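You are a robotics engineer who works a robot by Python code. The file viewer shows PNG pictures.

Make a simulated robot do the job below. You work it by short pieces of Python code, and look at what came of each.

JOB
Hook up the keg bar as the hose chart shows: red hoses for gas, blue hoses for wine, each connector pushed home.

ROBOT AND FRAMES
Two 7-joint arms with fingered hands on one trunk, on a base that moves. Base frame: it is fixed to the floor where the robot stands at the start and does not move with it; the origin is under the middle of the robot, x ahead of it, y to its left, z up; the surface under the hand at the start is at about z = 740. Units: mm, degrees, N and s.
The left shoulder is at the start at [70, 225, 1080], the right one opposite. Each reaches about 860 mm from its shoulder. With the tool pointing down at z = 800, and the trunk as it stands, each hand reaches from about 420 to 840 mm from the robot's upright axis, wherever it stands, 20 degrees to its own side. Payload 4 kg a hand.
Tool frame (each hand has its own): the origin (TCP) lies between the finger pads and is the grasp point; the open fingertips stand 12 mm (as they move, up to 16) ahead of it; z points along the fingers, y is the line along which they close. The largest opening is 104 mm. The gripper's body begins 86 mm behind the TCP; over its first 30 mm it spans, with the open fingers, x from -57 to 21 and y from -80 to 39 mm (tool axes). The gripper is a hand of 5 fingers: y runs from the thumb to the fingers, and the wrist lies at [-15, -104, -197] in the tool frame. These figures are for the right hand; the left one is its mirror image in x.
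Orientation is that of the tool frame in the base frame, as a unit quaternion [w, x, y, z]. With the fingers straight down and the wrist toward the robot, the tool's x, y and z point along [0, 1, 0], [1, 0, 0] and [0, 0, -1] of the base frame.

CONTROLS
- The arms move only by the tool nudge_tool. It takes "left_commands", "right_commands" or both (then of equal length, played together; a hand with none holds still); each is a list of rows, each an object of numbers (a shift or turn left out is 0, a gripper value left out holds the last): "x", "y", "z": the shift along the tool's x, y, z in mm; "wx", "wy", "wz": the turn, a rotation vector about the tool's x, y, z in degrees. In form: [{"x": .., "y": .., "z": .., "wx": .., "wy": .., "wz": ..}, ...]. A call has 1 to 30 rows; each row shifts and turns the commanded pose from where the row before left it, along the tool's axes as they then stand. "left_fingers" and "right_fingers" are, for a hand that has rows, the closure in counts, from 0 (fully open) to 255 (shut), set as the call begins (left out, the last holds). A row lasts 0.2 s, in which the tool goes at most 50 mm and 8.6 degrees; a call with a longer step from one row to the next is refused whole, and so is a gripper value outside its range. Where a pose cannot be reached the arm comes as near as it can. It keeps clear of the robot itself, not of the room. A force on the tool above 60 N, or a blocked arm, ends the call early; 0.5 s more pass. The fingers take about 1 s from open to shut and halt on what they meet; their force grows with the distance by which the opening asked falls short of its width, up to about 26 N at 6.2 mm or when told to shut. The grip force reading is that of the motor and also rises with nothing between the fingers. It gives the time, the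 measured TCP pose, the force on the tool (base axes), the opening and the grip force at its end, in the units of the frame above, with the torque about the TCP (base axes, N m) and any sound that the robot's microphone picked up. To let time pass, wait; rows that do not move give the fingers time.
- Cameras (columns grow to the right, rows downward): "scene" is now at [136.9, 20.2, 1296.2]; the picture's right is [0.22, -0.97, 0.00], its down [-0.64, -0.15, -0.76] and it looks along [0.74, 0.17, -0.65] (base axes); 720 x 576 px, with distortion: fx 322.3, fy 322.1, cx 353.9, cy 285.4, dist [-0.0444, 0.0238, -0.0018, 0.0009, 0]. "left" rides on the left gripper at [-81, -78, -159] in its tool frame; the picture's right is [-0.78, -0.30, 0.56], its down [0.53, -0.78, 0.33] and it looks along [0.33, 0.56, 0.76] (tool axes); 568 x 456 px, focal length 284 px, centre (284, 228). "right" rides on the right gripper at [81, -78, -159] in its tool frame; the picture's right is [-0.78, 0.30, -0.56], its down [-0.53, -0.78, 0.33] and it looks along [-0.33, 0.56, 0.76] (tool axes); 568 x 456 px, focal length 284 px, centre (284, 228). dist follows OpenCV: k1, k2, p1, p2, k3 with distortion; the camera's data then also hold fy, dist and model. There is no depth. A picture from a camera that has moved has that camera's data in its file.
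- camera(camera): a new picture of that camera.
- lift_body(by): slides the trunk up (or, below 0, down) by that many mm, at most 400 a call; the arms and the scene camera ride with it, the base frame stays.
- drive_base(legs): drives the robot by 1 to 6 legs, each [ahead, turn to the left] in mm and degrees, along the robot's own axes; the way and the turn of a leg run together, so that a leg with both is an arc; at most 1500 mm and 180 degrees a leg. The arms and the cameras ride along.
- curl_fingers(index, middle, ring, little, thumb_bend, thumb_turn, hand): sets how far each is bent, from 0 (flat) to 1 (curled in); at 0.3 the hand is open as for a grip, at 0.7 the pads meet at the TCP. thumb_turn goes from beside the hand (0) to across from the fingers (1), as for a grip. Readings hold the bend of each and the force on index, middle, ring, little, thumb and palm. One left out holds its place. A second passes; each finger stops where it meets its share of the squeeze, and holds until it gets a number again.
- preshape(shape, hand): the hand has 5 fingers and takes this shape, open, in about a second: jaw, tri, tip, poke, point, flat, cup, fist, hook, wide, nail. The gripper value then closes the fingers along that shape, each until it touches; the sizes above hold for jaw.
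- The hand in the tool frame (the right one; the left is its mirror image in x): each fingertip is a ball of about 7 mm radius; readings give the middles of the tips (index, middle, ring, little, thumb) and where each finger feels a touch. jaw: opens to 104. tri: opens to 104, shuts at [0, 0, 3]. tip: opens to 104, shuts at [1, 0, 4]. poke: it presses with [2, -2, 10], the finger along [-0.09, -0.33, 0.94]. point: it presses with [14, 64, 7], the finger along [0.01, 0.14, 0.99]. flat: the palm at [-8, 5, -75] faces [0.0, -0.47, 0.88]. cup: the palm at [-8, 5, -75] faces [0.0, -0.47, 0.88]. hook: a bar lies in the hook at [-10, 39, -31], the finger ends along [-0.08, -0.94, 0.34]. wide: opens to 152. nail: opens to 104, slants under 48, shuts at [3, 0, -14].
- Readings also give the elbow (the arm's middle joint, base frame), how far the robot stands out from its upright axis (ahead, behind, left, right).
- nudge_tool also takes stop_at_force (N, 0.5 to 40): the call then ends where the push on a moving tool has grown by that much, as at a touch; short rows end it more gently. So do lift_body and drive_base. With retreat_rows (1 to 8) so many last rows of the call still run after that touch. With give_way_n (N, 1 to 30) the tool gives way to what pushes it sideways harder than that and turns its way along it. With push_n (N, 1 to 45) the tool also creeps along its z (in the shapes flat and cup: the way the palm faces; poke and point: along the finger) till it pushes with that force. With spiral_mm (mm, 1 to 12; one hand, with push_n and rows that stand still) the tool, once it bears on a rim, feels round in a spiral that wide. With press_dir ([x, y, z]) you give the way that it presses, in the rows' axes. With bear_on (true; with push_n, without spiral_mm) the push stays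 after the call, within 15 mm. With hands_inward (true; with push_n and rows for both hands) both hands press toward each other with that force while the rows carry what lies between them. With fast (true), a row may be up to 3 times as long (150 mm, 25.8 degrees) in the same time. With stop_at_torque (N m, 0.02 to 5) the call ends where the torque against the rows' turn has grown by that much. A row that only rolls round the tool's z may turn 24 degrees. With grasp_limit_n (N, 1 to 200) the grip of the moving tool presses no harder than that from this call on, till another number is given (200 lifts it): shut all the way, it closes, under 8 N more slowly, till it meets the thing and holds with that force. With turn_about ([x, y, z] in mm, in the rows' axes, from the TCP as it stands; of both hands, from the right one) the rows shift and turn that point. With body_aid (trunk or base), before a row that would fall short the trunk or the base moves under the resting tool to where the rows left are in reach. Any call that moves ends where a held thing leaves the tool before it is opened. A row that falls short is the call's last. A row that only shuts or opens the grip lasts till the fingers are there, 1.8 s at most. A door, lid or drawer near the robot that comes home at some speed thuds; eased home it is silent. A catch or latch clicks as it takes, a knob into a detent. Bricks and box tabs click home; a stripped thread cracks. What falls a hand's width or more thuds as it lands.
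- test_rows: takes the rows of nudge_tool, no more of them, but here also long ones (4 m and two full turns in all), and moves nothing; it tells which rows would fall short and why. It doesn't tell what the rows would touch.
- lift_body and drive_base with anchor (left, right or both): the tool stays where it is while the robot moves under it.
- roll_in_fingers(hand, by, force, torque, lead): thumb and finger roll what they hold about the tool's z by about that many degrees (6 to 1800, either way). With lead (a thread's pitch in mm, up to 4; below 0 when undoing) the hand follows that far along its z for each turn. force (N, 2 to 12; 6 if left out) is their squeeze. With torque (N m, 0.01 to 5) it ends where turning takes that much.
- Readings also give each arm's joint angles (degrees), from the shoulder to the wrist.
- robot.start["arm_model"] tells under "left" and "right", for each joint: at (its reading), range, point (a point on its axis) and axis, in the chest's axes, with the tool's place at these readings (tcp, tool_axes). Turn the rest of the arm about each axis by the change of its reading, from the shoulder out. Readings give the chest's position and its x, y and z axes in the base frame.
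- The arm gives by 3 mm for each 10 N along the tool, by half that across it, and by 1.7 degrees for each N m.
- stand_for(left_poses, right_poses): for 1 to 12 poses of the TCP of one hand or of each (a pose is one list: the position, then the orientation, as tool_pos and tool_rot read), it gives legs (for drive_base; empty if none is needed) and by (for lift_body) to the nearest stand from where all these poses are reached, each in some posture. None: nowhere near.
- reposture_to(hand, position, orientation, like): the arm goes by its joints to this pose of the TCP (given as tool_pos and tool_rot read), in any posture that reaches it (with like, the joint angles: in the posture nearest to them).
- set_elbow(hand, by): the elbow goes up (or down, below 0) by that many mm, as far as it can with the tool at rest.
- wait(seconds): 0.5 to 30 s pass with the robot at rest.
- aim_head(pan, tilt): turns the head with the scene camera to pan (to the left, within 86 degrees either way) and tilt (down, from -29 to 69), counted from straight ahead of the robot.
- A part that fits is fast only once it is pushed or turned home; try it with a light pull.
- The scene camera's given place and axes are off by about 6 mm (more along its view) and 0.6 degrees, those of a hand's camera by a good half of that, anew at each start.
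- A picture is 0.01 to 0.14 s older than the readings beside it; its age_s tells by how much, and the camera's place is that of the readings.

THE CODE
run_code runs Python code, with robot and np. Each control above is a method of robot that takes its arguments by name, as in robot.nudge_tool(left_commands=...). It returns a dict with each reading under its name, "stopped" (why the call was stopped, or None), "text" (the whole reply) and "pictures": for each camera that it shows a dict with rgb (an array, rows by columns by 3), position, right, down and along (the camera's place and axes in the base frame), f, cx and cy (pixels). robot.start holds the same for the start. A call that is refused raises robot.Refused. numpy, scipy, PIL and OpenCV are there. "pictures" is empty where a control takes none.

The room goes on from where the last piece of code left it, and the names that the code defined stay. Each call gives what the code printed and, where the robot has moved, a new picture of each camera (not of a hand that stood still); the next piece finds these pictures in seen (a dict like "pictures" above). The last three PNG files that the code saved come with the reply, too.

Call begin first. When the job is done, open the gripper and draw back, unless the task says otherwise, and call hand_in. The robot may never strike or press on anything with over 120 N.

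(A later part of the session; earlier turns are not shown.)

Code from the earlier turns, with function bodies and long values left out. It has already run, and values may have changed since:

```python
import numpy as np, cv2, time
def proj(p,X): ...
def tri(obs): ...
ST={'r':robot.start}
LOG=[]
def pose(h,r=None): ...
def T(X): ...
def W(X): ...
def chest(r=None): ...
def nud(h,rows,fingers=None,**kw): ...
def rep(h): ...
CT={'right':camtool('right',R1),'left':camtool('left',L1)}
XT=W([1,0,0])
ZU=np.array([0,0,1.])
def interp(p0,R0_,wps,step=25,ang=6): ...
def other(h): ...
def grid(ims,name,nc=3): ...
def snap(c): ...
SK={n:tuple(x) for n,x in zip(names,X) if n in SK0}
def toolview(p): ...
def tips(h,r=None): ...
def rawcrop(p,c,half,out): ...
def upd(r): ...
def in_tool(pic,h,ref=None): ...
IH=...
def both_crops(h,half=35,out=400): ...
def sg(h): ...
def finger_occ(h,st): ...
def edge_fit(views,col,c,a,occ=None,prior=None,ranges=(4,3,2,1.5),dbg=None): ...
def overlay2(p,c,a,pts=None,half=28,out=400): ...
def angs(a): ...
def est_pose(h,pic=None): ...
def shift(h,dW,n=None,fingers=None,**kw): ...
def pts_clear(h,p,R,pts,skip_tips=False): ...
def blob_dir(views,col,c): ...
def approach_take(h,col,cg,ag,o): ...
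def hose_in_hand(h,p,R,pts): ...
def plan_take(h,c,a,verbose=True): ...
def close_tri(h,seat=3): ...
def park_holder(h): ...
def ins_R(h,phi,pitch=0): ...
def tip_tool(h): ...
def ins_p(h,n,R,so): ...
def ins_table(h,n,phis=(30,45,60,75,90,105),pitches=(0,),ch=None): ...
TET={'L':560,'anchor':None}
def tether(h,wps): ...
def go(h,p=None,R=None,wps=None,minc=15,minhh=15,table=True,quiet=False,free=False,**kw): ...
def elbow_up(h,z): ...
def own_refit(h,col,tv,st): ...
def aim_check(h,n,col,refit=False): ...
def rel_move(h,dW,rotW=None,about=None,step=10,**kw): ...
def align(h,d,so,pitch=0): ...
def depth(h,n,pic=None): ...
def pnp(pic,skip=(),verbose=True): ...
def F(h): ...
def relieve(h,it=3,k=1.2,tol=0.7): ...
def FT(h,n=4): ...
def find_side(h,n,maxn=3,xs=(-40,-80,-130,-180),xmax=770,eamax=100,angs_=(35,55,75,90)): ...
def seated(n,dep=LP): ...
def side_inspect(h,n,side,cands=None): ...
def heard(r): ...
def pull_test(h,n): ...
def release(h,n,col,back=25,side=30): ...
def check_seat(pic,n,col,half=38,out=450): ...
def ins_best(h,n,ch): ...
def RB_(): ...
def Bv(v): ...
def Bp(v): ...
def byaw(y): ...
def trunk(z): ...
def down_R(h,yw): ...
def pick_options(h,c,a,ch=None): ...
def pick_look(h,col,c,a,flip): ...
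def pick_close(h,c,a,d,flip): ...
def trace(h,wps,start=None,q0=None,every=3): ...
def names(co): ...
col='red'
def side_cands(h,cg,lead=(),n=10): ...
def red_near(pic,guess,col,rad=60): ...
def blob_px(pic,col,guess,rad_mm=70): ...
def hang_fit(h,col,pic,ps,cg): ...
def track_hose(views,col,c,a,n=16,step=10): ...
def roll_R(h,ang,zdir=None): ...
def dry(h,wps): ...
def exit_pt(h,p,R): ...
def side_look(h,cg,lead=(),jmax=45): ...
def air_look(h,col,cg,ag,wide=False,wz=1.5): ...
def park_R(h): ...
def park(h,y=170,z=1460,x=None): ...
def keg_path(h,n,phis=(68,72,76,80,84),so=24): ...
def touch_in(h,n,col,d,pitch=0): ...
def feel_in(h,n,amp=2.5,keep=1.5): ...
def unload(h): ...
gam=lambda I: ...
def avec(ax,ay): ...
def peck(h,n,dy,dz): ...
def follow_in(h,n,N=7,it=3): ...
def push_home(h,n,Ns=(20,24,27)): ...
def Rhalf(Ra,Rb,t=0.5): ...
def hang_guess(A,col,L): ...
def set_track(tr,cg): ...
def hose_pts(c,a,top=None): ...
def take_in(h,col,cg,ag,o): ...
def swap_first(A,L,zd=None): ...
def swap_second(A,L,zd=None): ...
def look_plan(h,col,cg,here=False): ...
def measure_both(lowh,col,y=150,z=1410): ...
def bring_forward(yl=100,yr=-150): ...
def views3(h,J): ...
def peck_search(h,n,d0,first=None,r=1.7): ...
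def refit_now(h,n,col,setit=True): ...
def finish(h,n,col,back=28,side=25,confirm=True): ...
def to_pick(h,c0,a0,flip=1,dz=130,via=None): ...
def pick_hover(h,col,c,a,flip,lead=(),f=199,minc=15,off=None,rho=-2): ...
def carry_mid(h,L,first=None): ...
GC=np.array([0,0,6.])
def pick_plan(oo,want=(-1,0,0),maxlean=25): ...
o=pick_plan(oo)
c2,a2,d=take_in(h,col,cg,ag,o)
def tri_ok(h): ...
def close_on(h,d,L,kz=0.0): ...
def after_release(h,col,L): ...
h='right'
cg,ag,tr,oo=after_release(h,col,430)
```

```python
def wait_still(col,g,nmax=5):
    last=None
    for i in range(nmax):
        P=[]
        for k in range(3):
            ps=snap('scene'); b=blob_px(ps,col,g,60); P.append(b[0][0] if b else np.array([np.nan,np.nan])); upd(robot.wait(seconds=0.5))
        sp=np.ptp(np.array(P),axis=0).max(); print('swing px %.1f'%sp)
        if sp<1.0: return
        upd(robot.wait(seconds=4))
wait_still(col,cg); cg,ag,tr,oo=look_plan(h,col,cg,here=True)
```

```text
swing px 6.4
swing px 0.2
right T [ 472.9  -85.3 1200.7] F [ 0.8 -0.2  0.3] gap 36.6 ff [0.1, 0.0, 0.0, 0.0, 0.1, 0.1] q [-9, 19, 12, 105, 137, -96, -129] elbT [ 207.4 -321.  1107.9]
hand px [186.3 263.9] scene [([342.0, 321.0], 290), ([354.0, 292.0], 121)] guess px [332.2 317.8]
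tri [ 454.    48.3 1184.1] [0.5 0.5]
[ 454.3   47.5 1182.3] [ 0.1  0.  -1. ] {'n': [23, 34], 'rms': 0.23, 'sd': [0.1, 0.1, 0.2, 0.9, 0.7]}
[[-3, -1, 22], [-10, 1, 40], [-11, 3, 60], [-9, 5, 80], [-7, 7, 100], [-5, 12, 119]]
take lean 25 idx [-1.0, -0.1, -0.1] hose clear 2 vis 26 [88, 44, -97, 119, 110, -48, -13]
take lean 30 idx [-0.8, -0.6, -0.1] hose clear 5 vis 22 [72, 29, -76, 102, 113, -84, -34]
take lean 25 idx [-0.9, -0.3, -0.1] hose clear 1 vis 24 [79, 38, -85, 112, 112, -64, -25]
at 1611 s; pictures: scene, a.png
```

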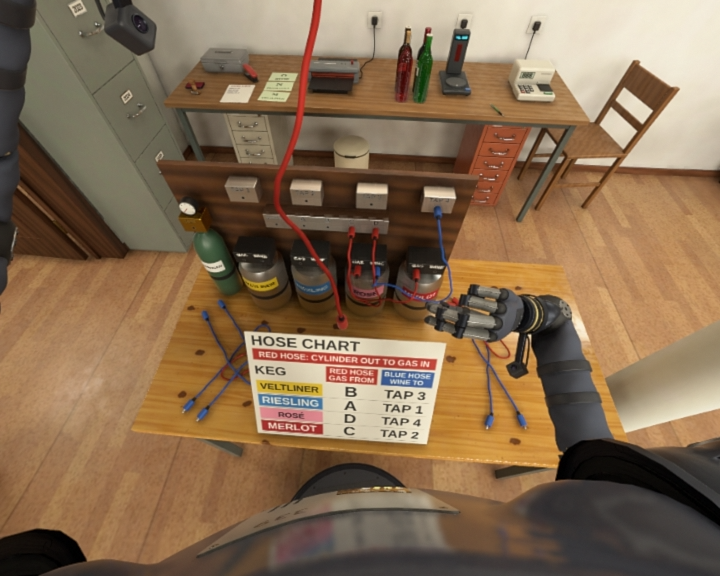

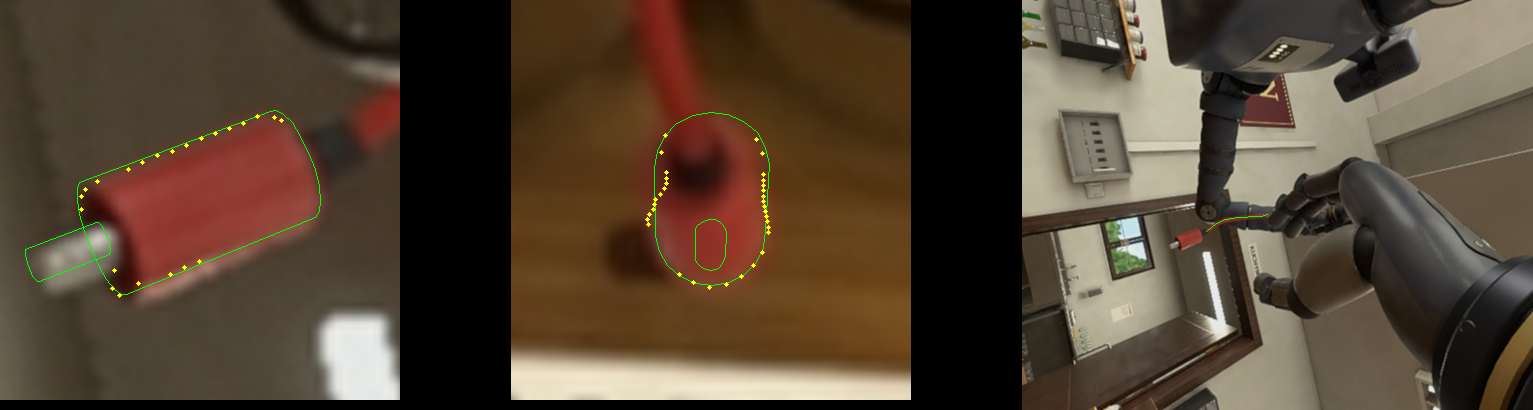

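```python
ag=W([0.17,-0.08,-1]); ag/=np.linalg.norm(ag); cg=W([455,47.5,1183.3])
oo=plan_take(h,cg,ag,False); o=pick_plan(oo)
def lead_take(h,cg,ag,o):
    R=o[3]; pl=cg-R@GC; lead=[(pl+W([70,-110*sg(h),30]),R)]
    cl=min(pts_clear(h,p_,R_,hose_pts(cg,ag)) for p_,R_ in interp(*pose(h),lead,step=10)); print('lead clear %.0f'%cl); assert cl>20
    go(h,wps=lead,free=True,quiet=True)
lead_take(h,cg,ag,o); c2,a2,d=take_in(h,col,cg,ag,o)
```

```text
chosen lean 25 idx [-1.  -0.1 -0.2] clear 0 [96, 39, -104, 119, 109, -49, -7]
lead clear 92
approach clear 42
conn [ 454.8   48.3 1182.9] in tool [15.5  0.1  6.4] ax -24.0 ay 4.4 {'n': [37, 37], 'rms': 0.15, 'sd': [0.1, 0.1, 0.4, 0.6, 0.3]} gap 36.6
[-16.1  -1.1   4.1]
conn [ 455.1   48.4 1183.3] in tool [-0.6 -0.4  6.9] ax -23.5 ay 5.0 {'n': [36, 37], 'rms': 0.24, 'sd': [0.1, 0.1, 0.4, 0.6, 0.4]} gap 36.6
[-0.7 -0.7 -0.7] z side view 1183.3
at 1620 s; pictures: scene, right, a.png
```

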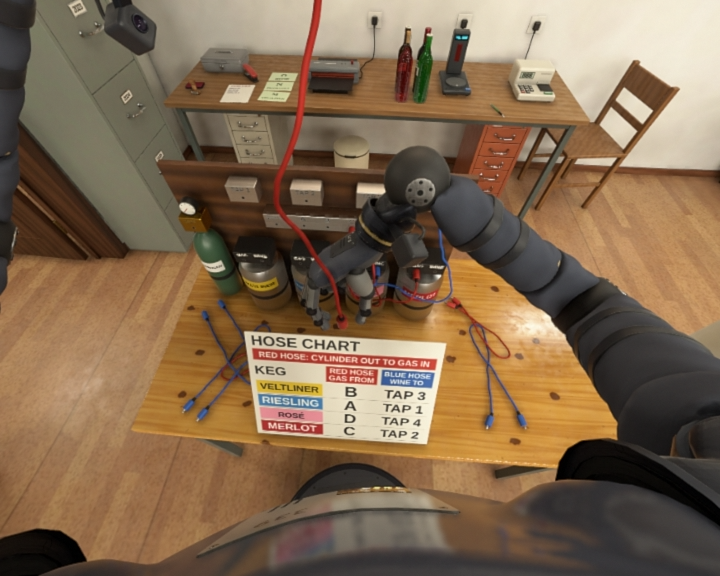

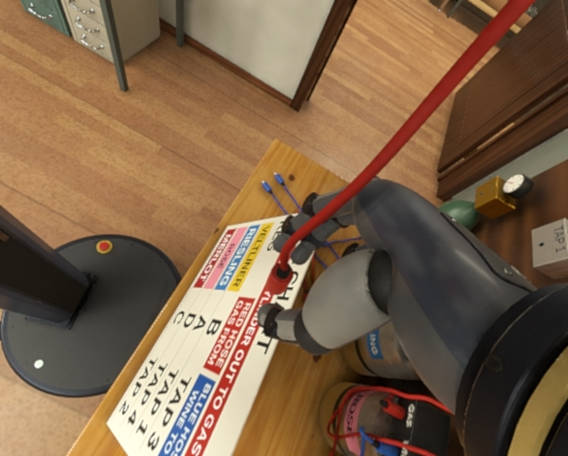

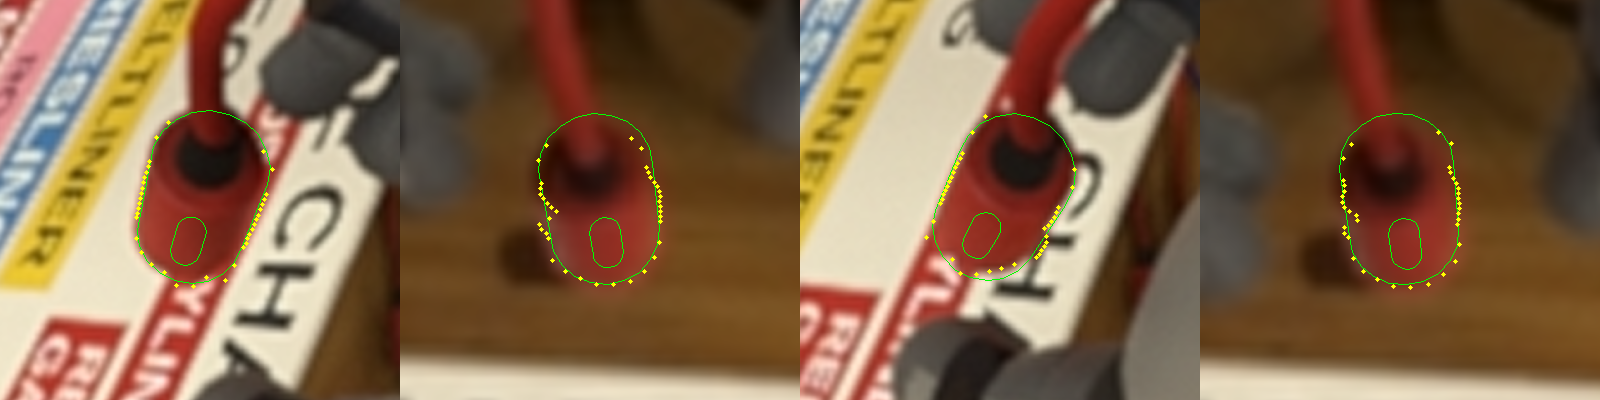

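```python
R=pose(h)[1]
if close_on(h,d+R[:,2]*1.5,430,kz=1): measure_both('right',col)
```

```text
closed gap 8.1 [2.5, 5.8, 0.1, 0.0, 6.9, 0.1] [[9.1, 10.2, 3.7], [-7.9, 12.2, 3.7], [-0.1, -12.0, 2.3]]
tri ok True
right t 1643.7 [2.3 1.2 3.2] ax 6.9 ay -3.3 {'n': [15, 5, 6], 'rms': 0.23, 'sd': [0.1, 0.1, 0.1, 0.7, 0.8]} gap 9.4 [2.4, 3.8, 0.0, 0.1, 4.8, 0.0] [[8.3, 9.8, 3.6], [-8.9, 12.9, 3.7], [-0.1, -11.7, 2.9]]
left t 1662.7 [-0.8  1.1  9.2] ax 10.2 ay -7.0 {'n': [17, 12], 'rms': 0.13, 'sd': [0.2, 0.1, 0.1, 0.9, 1.1]} gap 4.7 [3.3, 6.2, 0.1, 0.0, 6.8, 0.0] [[-8.2, 7.7, 4.1], [9.1, 11.7, 5.1], [-1.2, -10.7, 2.8]]
at 1663 s; pictures: scene, right, left, a.png
```

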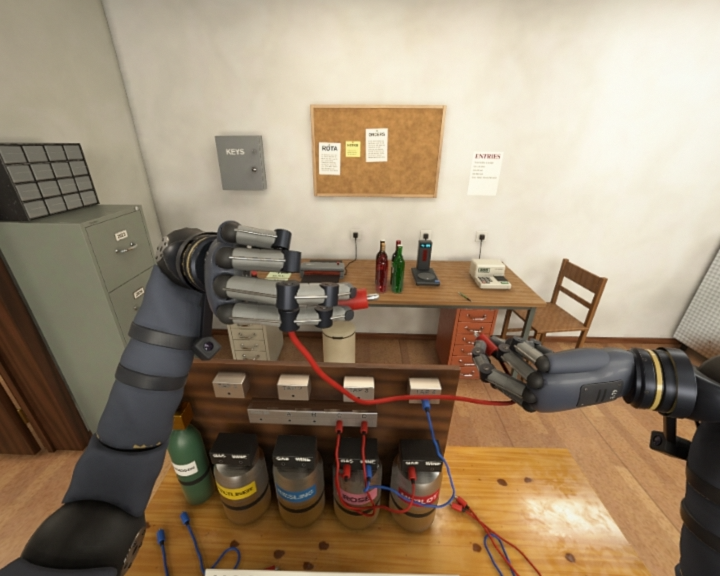

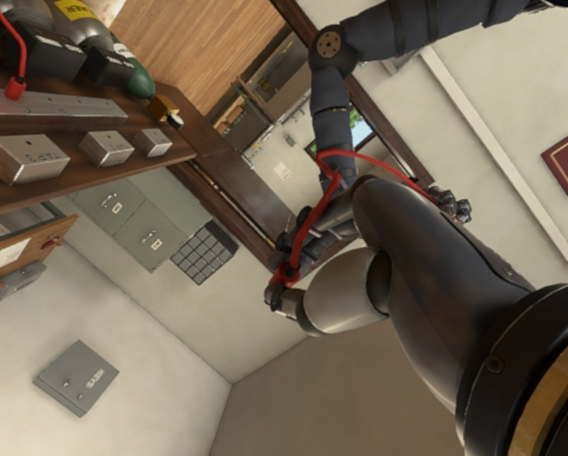

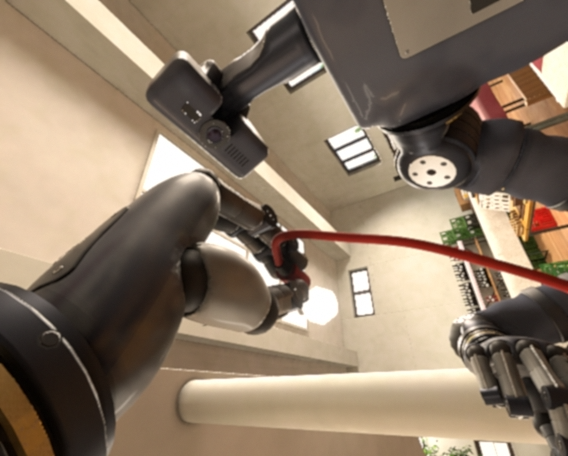

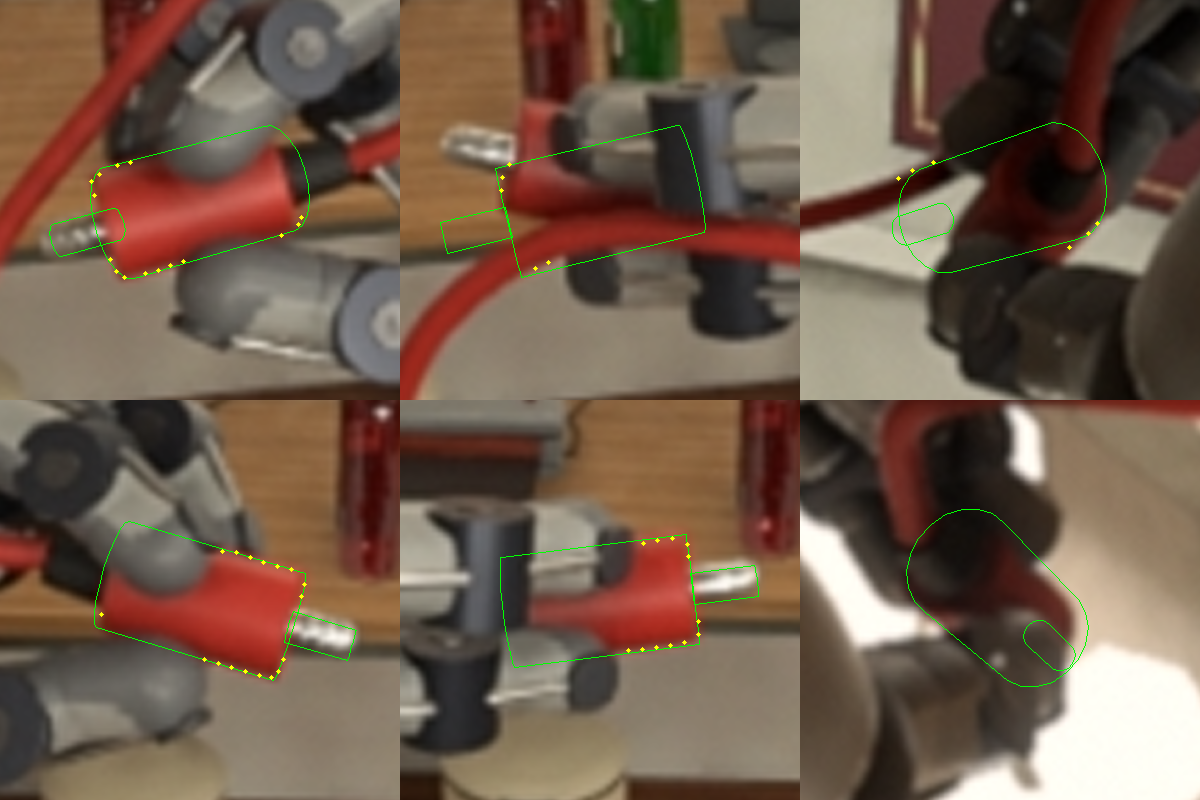

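```python
L8=LOG[-8:]; print([p_['cam'] for p_ in L8])
MVr=[in_tool(L8[1],'right',L8[0]),in_tool(L8[3],'right',L8[2])]; own=toolview(L8[2])
def crop2px(p,c,uv,half=28,out=400):
    uv0=proj(p,c); s=out/(2*half*p['f']/np.linalg.norm(c-p['position'])); return uv0+(np.array(uv,float)-out/2)/s
cw=IH['right'][0]
tipm,e=tri([(MVr[0],*crop2px(MVr[0],cw,(43,240))),(MVr[1],*crop2px(MVr[1],cw,(43,142)))]); print('tip',tipm,e)
a_=avec(-12,-3); dbg={}
c,a,inf=edge_fit(MVr+[own],col,tipm-a_*22,a_,finger_occ('right',L8[2]['st']),prior=lambda c,a:np.r_[(c+a*22-tipm)*3,(a-a_)*20],dbg=dbg,ranges=(2,1.5,1.2))
print(c,angs(a),inf); grid([overlay2(v,c,a,dbg.get(i)) for i,v in enumerate(MVr+[own])],'a.png')
```

```text
['right', 'scene', 'right', 'scene', 'left', 'scene', 'left', 'scene']
tip [-8.3  1.2 23.6] [0.2 0.2]
[-1.9  1.6  2.6] ax -15.8 ay -3.4 {'n': [13, 8, 9], 'rms': 0.21, 'sd': [0.1, 0.1, 0.1, 0.8, 0.6]}
at 1663 s; pictures: a.png
```

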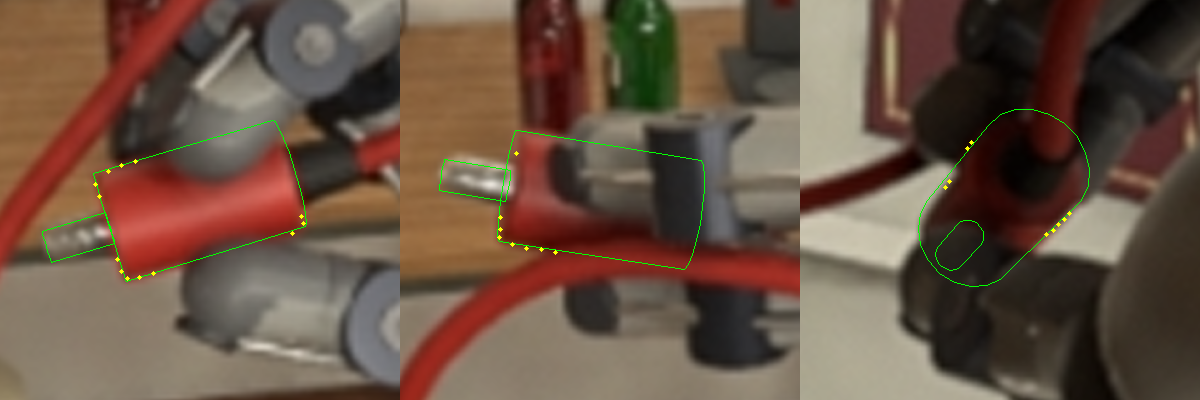

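```python
IH['right']=(c,a); chl=(np.array([*chest()[0][:2],1330.]),chest()[1])
ins_table('right','A',(15,30,45),(0,),chl); ins_table('left','Rig',(66,74,82),(2,),chl)
bring_forward()
def walk(pl,pr,phl=30,phr=30,stepmax=60):
    """move both hands in turns to table positions pl, pr"""
    S={'left':pose('left'),'right':pose('right')}; G={'left':(W(pl),ins_R('left',phl)),'right':(W(pr),ins_R('right',phr))}
    k=int(np.ceil(max(np.linalg.norm(G[x_][0]-S[x_][0]) for x_ in S)/stepmax))
    order=('right','left') if T(G['left'][0]-S['left'][0])[1]+T(G['right'][0]-S['right'][0])[1]>0 else ('left','right')
    for i in range(1,k+1):
        for x_ in order: go(x_,S[x_][0]+(G[x_][0]-S[x_][0])*i/k,Rhalf(S[x_][1],G[x_][1],i/k),step=25,ang=7,quiet=True)
walk([660,370,1130],[690,150,1130],stepmax=75); rep('left'); rep('right')
```

```text
A right 15 0 {'manif': 2, 'heads': 23, 'chart': 14} m 35 arm 63 self 98 [49, 12, -66, 80, -1, -41, -38]
A right 30 0 {'manif': 2, 'heads': 17, 'chart': 34} m 29 arm 61 self 86 [49, 6, -61, 77, 4, -53, -57]
A right 45 0 {'manif': 2, 'heads': 9} m 25 arm 76 self 86 [53, 2, -65, 72, 6, -63, -66]
Rig left 66 2 {'heads': 8, 'kegs': 16, 'chart': 20} m 49 arm 52 self 129 [47, 27, -71, 92, 23, -53, -102]
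Rig left 74 2 {'heads': 8, 'kegs': 15, 'chart': 24} m 46 arm 51 self 116 [43, 23, -67, 91, 17, -60, -109]
Rig left 82 2 {'heads': 8, 'kegs': 14, 'chart': 20} m 43 arm 48 self 108 [43, 20, -67, 90, 11, -66, -112]
left T [ 660.5   99.7 1379.8] F [ 0.2 -0.2 -0.3] gap 4.7 ff [3.6, 5.9, 0.0, 0.0, 6.3, 0.1] q [72, 28, -56, 116, 53, -65, -75] elbT [ 372.3  431.5 1336. ]
right T [ 670.6 -150.  1379.2] F [ 0.5 -1.   0.2] gap 8.1 ff [2.7, 4.7, 0.1, 0.0, 6.3, 0.0] q [48, 62, -22, 134, 59, -76, -70] elbT [ 404.3 -456.8 1322.4]
left T [ 658.8  100.3 1292.3] F [ 0.1 -0.9  0.2] gap 4.7 ff [3.6, 5.9, 0.0, 0.1, 6.3, 0.1] q [72, 28, -56, 116, 54, -65, -75] elbT [ 368.9  434.4 1247.3]
right T [ 670.1 -150.8 1292.7] F [-0.4  0.2  0.8] gap 8.1 ff [2.8, 4.7, 0.1, 0.0, 6.3, 0.0] q [48, 63, -22, 134, 60, -76, -70] elbT [ 405.9 -461.6 1237.9]
left T [ 661.1  368.6 1130.6] F [0.  0.2 0.1] gap 4.6 ff [3.6, 5.9, 0.0, 0.0, 6.2, 0.0] q [45, 62, -49, 102, 98, -35, -138] elbT [ 184.6  542.8 1222.8]
right T [ 689.5  149.2 1132. ] F [0.2 1.  0.5] gap 8.1 ff [2.7, 4.8, 0.0, 0.0, 6.2, 0.1] q [51, 13, -61, 106, 8, -76, -55] elbT [ 479.3 -201.7 1128.4]
at 1685 s; pictures: scene, right, left
```

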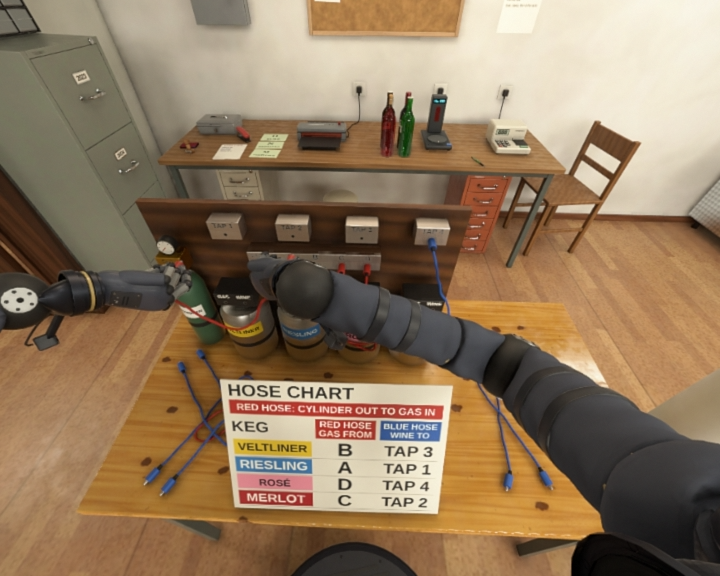

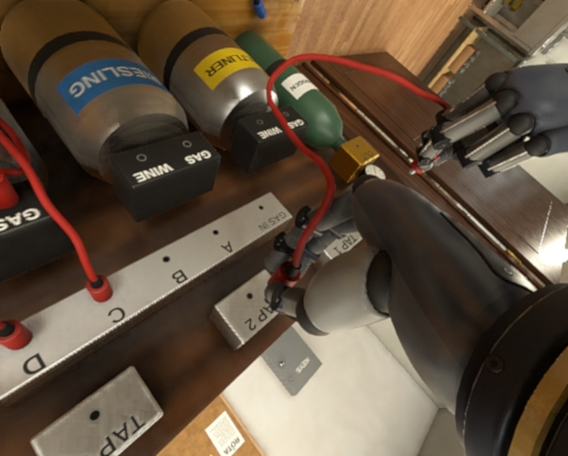

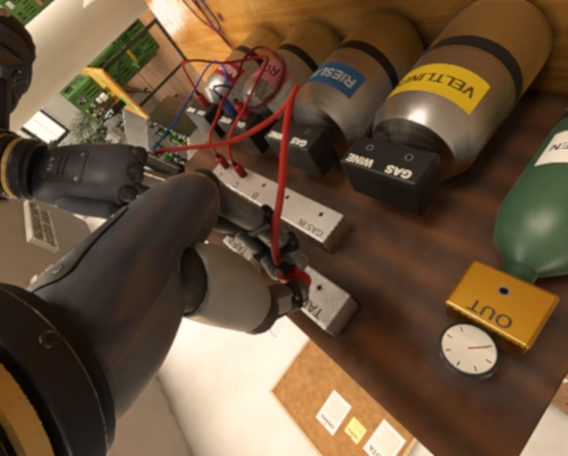

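```python
go('left',W([650,385,1075]),ins_R('left',30),step=25,quiet=True)
h='right'; n='A'; R=ins_R(h,32); elbow_up(h,1190)
go(h,wps=[(ins_p(h,n,R,60)+ZU*40,R),(ins_p(h,n,R,26),R)],minc=10,step=15)
d,J=aim_check(h,n,col); views3(h,J)
```

```text
right T [ 689.1  149.  1132. ] F [ 0.   0.7 -0.4] gap 8.1 ff [2.7, 4.9, 0.0, 0.1, 6.1, 0.1] q [62, 17, -74, 106, 13, -74, -42] elbT [ 510.4 -220.6 1184.1]
right T [ 747.6  180.9 1036.4] F [-0.1  0.1 -0.6] gap 8.1 ff [2.7, 4.8, 0.0, 0.0, 6.2, 0.0] q [59, 11, -79, 82, 8, -56, -41] elbT [ 499.6 -185.9 1162.6]
own refit dc [-0.2 -0.3  0.1] ax -15.8 ay -3.4 (was ax -15.8 ay -3.4) {'n': [18], 'rms': 0.09, 'sd': [0.2, 0.3, 0.3, 0.7, 0.4]}
hole score 0.85 seen offset (right,up) -0.1 0.4 | tip->hole T [24.8 -1.7 -0.3] | axis yaw 0.4 pitch up 0.1
at 1690 s; pictures: scene, right, left, a.png
```

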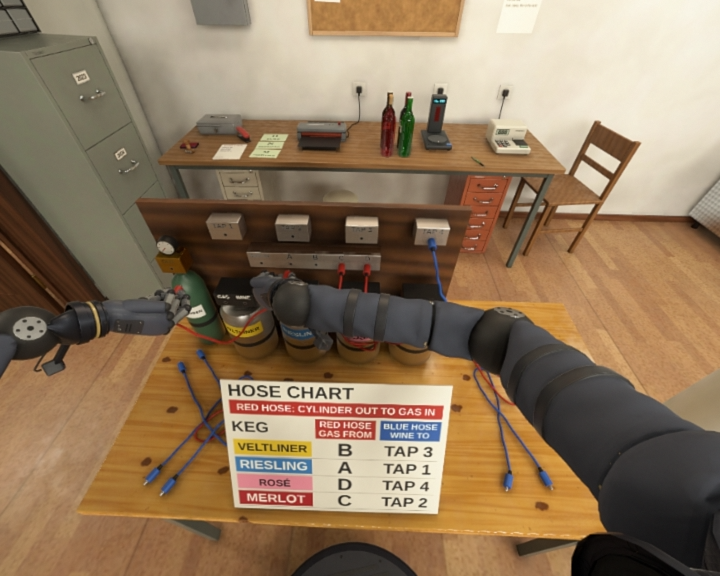

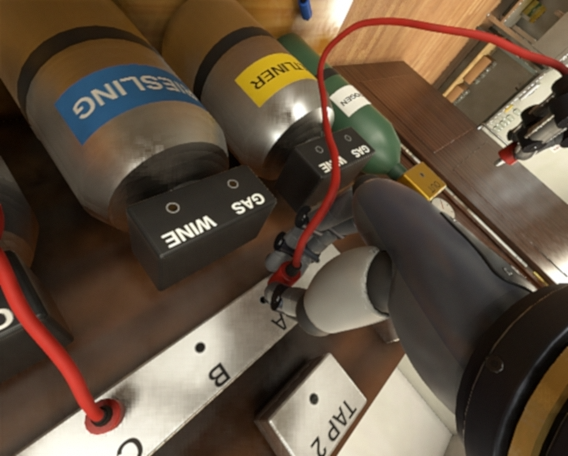

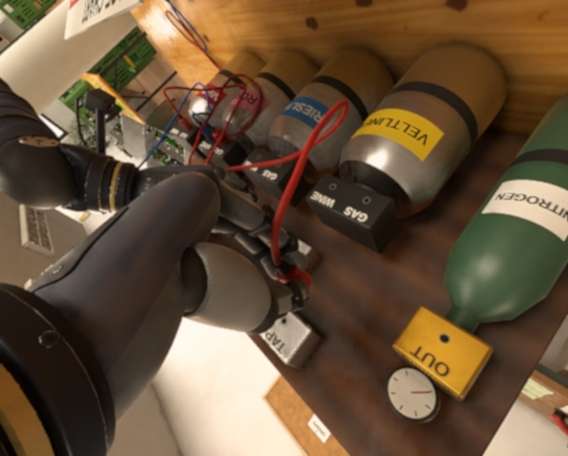

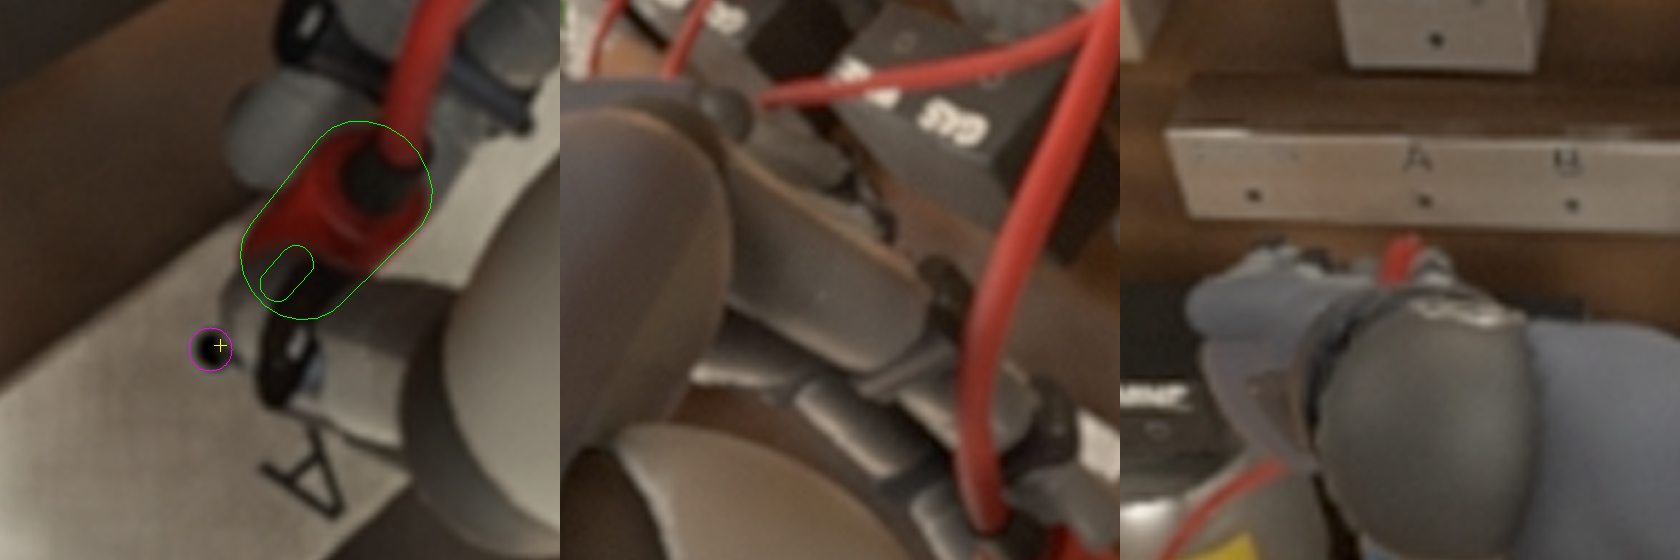

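```python
def insert(h,n,col,d,pitch=0,side=22,first=None):
    dd,J=touch_in(h,n,col,d,pitch); ok=False
    if dd[0]>2.0:
        dd=follow_in(h,n)
        if dd[0]>3.5: ok=push_home(h,n,(16,20,24))
    print('snap',ok)
    if ok: finish(h,n,col,28,side)
    else:
        p,R=pose(h); grid([J,refit_now(h,n,col,False),gam(rawcrop(snap(other(h)),p+R@IH[h][0]+XT*10,40,560))],'a.png')
    return ok,dd
ok,dd=insert(h,n,col,d)
```

```text
own refit dc [-0.1 -0.4  0.2] ax -15.5 ay -3.2 (was ax -15.8 ay -3.4) {'n': [17], 'rms': 0.1, 'sd': [0.2, 0.3, 0.4, 0.7, 0.4]}
hole score 0.28 seen offset (right,up) -3.6 -3.4 | tip->hole T [11.6 -0.1 -1.3] | axis yaw -0.1 pitch up 0.1
STOPPED: stopped in row 8 (right hand): the force on the tool changed by as much as was asked; the commanded pose now l
stopped stopped in row 8 (right hand): the force on the tool changed by as much as was asked; the commanded pose now lies on the row's line, as far along as the tool got
A tip rel hole [ 1.4  0.6 -1.3] F [-4.8  0.8  0.9] gap 7.6 [5.3, 9.0, 0.0, 0.0, 11.7, 0.0]
snap False
refit [-2.5  1.6  2.4] ax -17.7 ay -3.9 {'n': [13], 'rms': 0.09, 'sd': [0.3, 0.4, 0.6, 1.8, 0.7]} | axis yaw,pitch [0.6 1.4] tip [1.6 1.4 0.3]
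at 1697 s; pictures: scene, right, a.png
```

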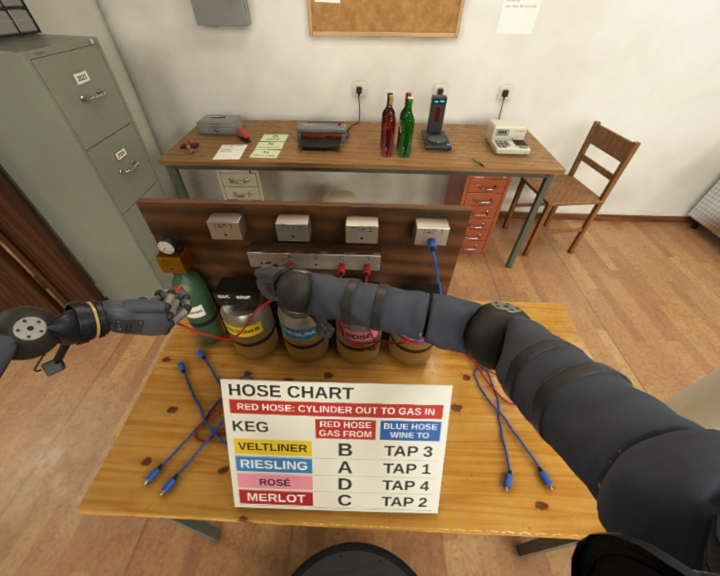

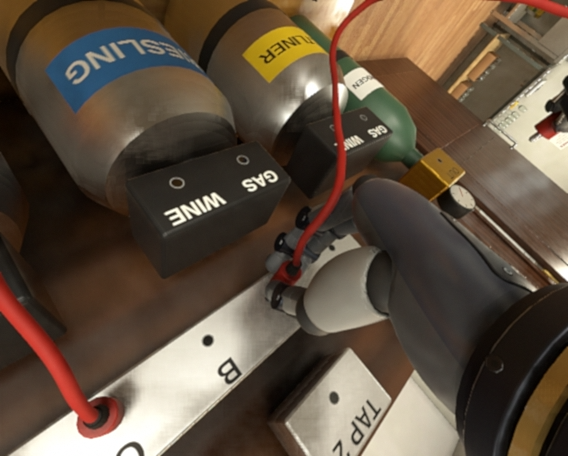

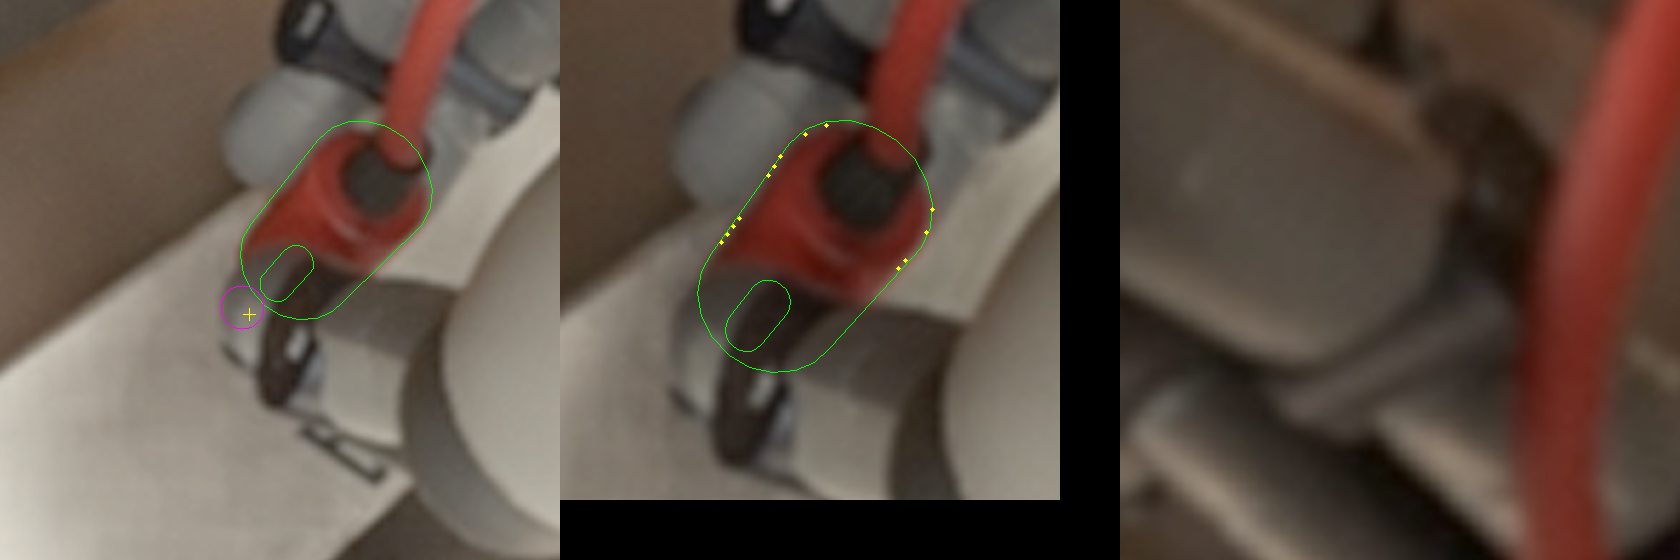

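```python
dd=follow_in(h,n,N=6,it=3); grid([refit_now(h,n,col,False)],'a.png')
```

```text
A tip rel hole [ 2.3  0.9 -1.2] F [-4.9  0.8 -0.1] gap 7.6 [5.2, 9.1, 0.1, 0.0, 11.9, 0.0]
A tip rel hole [ 3.3  0.8 -1.1] F [-6.7 -0.1  0.6] gap 7.6 [5.4, 8.8, 0.0, 0.0, 12.4, 0.1]
A tip rel hole [ 3.3  0.8 -0.9] F [-4.9  0.2 -0.4] gap 7.6 [5.2, 8.8, 0.0, 0.1, 12.0, 0.0]
refit [-2.5  1.7  2.3] ax -17.4 ay -4.1 {'n': [13], 'rms': 0.08, 'sd': [0.3, 0.4, 0.6, 1.8, 0.7]} | axis yaw,pitch [0.2 1.3] tip [3.8 1.8 0.6]
at 1703 s; pictures: scene, a.png
```

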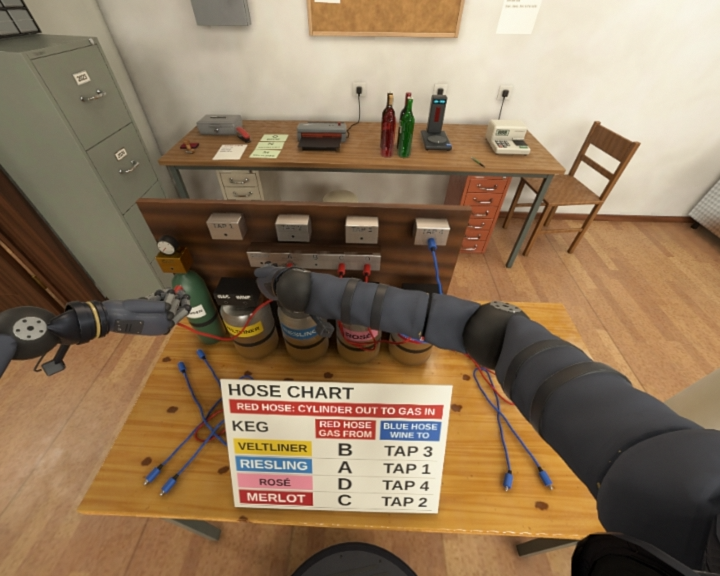

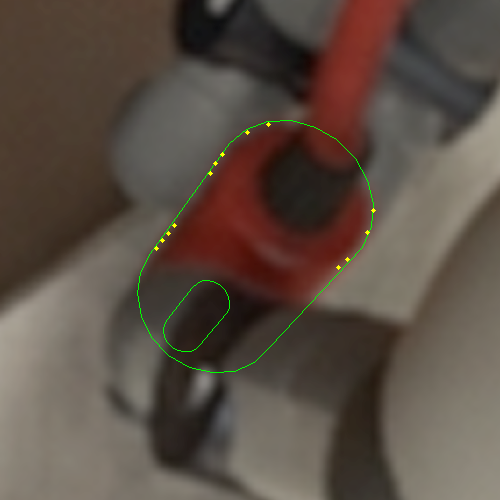

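```python
ok=push_home(h,n,(16,20,24)); print(ok)
if ok: finish(h,n,col,28,25)
else: grid([refit_now(h,n,col,False)],'a.png')
```

```text
A tip rel hole [ 6.6  1.5 -0.6] F [-14.3  -2.2   1.7] gap 7.8 [6.7, 14.6, 0.0, 0.0, 20.6, 0.1]
A tip rel hole [6.4 1.7 0.5] F [-20.3  -2.7  -0.6] gap 7.8 [8.5, 15.2, 0.0, 0.0, 20.5, 0.1]
A tip rel hole [ 7.6  1.2 -0.3] F [-22.8  -2.    1. ] gap 8.0 [9.4, 15.4, 0.0, 0.1, 21.2, 0.0]
False
refit [-2.9  1.4  2.4] ax -15.3 ay -3.6 {'n': [4], 'rms': 0.05, 'sd': [0.6, 0.5, 0.6, 1.8, 1.8]} | axis yaw,pitch [ 0.1 -1. ] tip [8.3 1.6 0.9]
at 1713 s; pictures: scene, right, left, a.png
```

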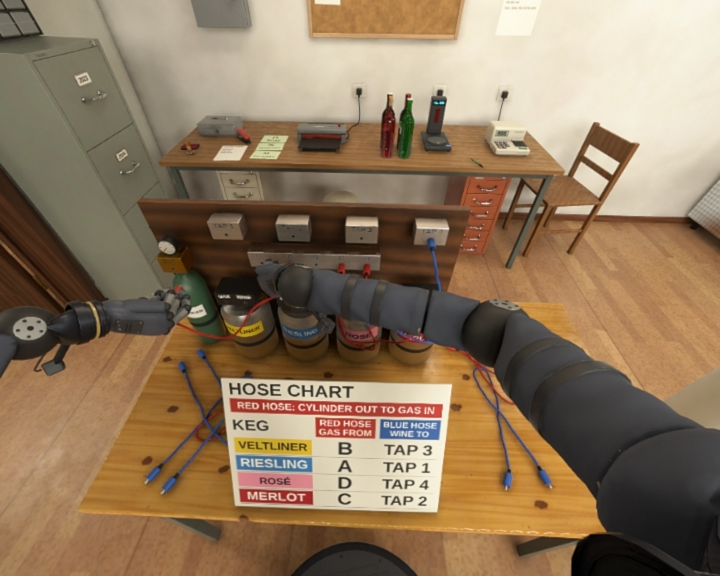

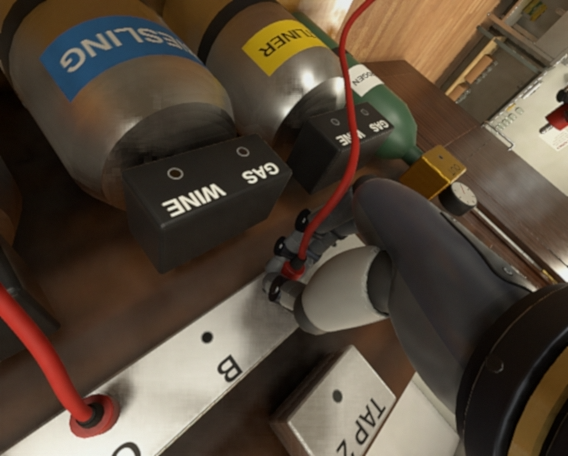

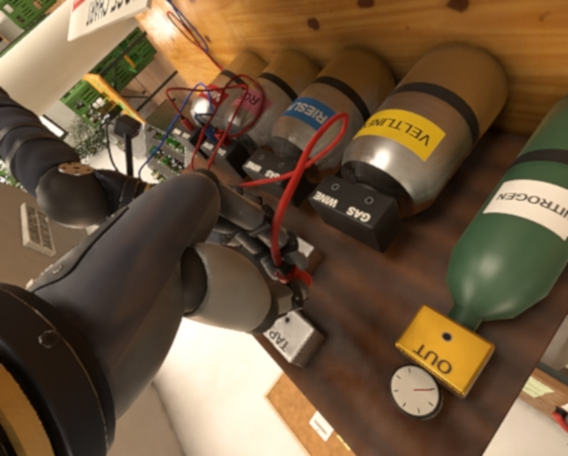

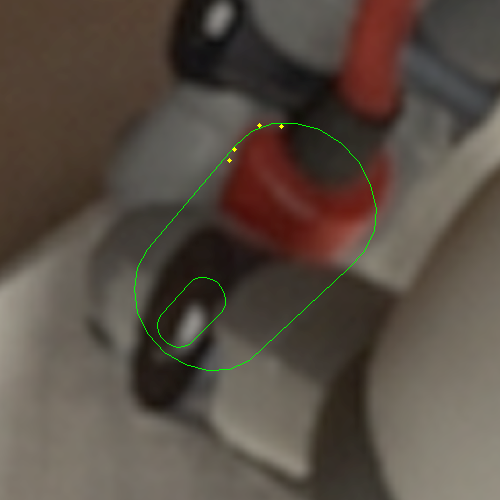

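```python
r=ST['r']; print(r['right_touch'],tips(h)[[0,1,4]].tolist(),T(r['right_torque']))
shift(h,-XT*8,n=4); print(F(h)); depth(h,n); r=ST['r']; print(r['right_touch'],tips(h)[[0,1,4]].tolist())
J1=refit_now(h,n,col,False)
w=find_side('left',n,maxn=2)
grid([J1,gam(rawcrop(snap('scene'),W(SK[n])-XT*10,35,500))],'a.png')
```

```text
[[5.6, 6.2, -1.0], [-7.8, 8.6, 3.7], None, None, [2.5, -2.1, 0.7]] [[8.2, 5.3, 2.0], [-9.9, 13.0, 2.4], [4.9, -6.3, 0.8]] [-0.   0.   0.1]
[-11.7   1.4   0.5]
A tip rel hole [6.9 1.  0.5] F [-12.3   1.2   0.7] gap 7.9 [8.9, 17.2, 0.1, 0.1, 17.5, 0.0]
[[5.6, 6.9, -1.1], [-8.9, 10.0, 4.1], None, None, [1.5, -1.8, 0.6]] [[8.2, 5.3, 2.0], [-10.0, 13.3, 4.0], [4.9, -6.3, 0.8]]
refit [-3.4  1.3  2.4] ax -15.2 ay -3.4 {'n': [4], 'rms': 0.08, 'sd': [0.6, 0.5, 0.6, 1.8, 1.9]} | axis yaw,pitch [ 0.1 -0.9] tip [7.7 1.3 1.9]
[ 766.8  259.7 1182.4] (-130, 55, 290, (200, 170)) hand 36 taps#17 arm 174 self 170 hh 47 jump 6 m 17 fail None q [74, 35, -64, 66, 117, -62, -155]
[ 740.6  196.7 1192.6] (-130, 55, 230, (60, 228)) hand 55 taps#17 arm 136 self 151 hh 30 jump 6 m 18 fail None q [65, 26, -48, 60, 124, -74, -154]
at 1715 s; pictures: scene, a.png
```

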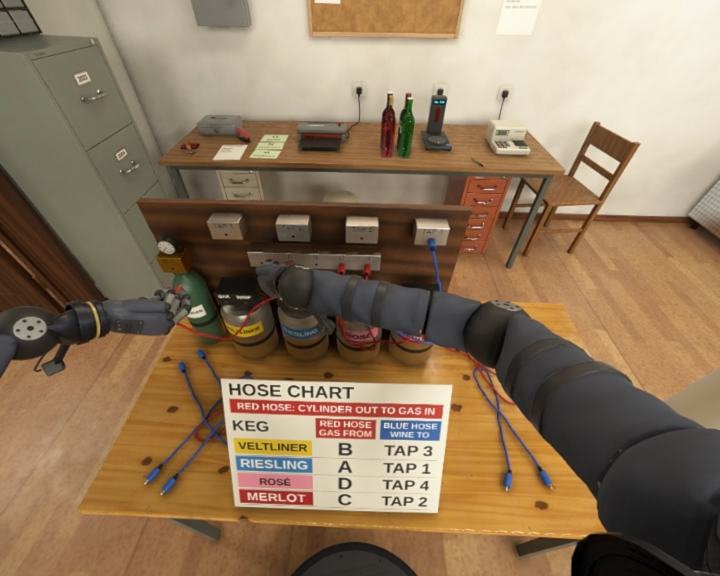

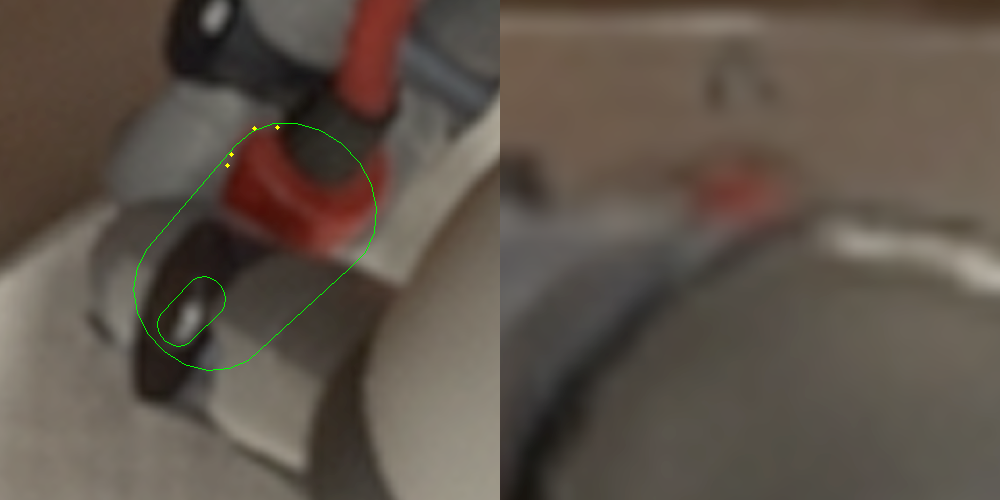

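```python
nud(h,[{}]*2,fingers=255,grasp_limit_n=9); shift(h,-XT*6,n=3); print(F(h)); print(relieve(h,3)); depth(h,n); r=ST['r']; print(r['right_touch'],tips(h)[[0,1,4]].tolist())
pic=snap(h); tv=toolview(pic)
p,R=est_pose(h,pic); cs_,as_=seated(n); 
q=dict(pic);q['position']=p+R@CT[h][0];q['right'],q['down'],q['along']=(R@CT[h][1]).T
grid([gam(overlay2(q,cs_-XT*k_,as_,None,28,500)) for k_ in (0,3,6)],'a.png')
```

```text
[-4.4  2.9  1.2]
[-5.1  0.4  0.2]
A tip rel hole [8.  0.1 1.8] F [-4.8  0.1  0.8] gap 7.4 [5.3, 11.1, 0.1, 0.0, 8.6, 0.1]
[[7.7, 8.0, -2.0], [-6.5, 9.6, 3.3], None, None, [2.4, -2.0, 1.8]] [[7.7, 5.0, 2.9], [-9.1, 14.1, 3.9], [5.7, -6.5, 1.6]]
at 1721 s; pictures: scene, a.png
```

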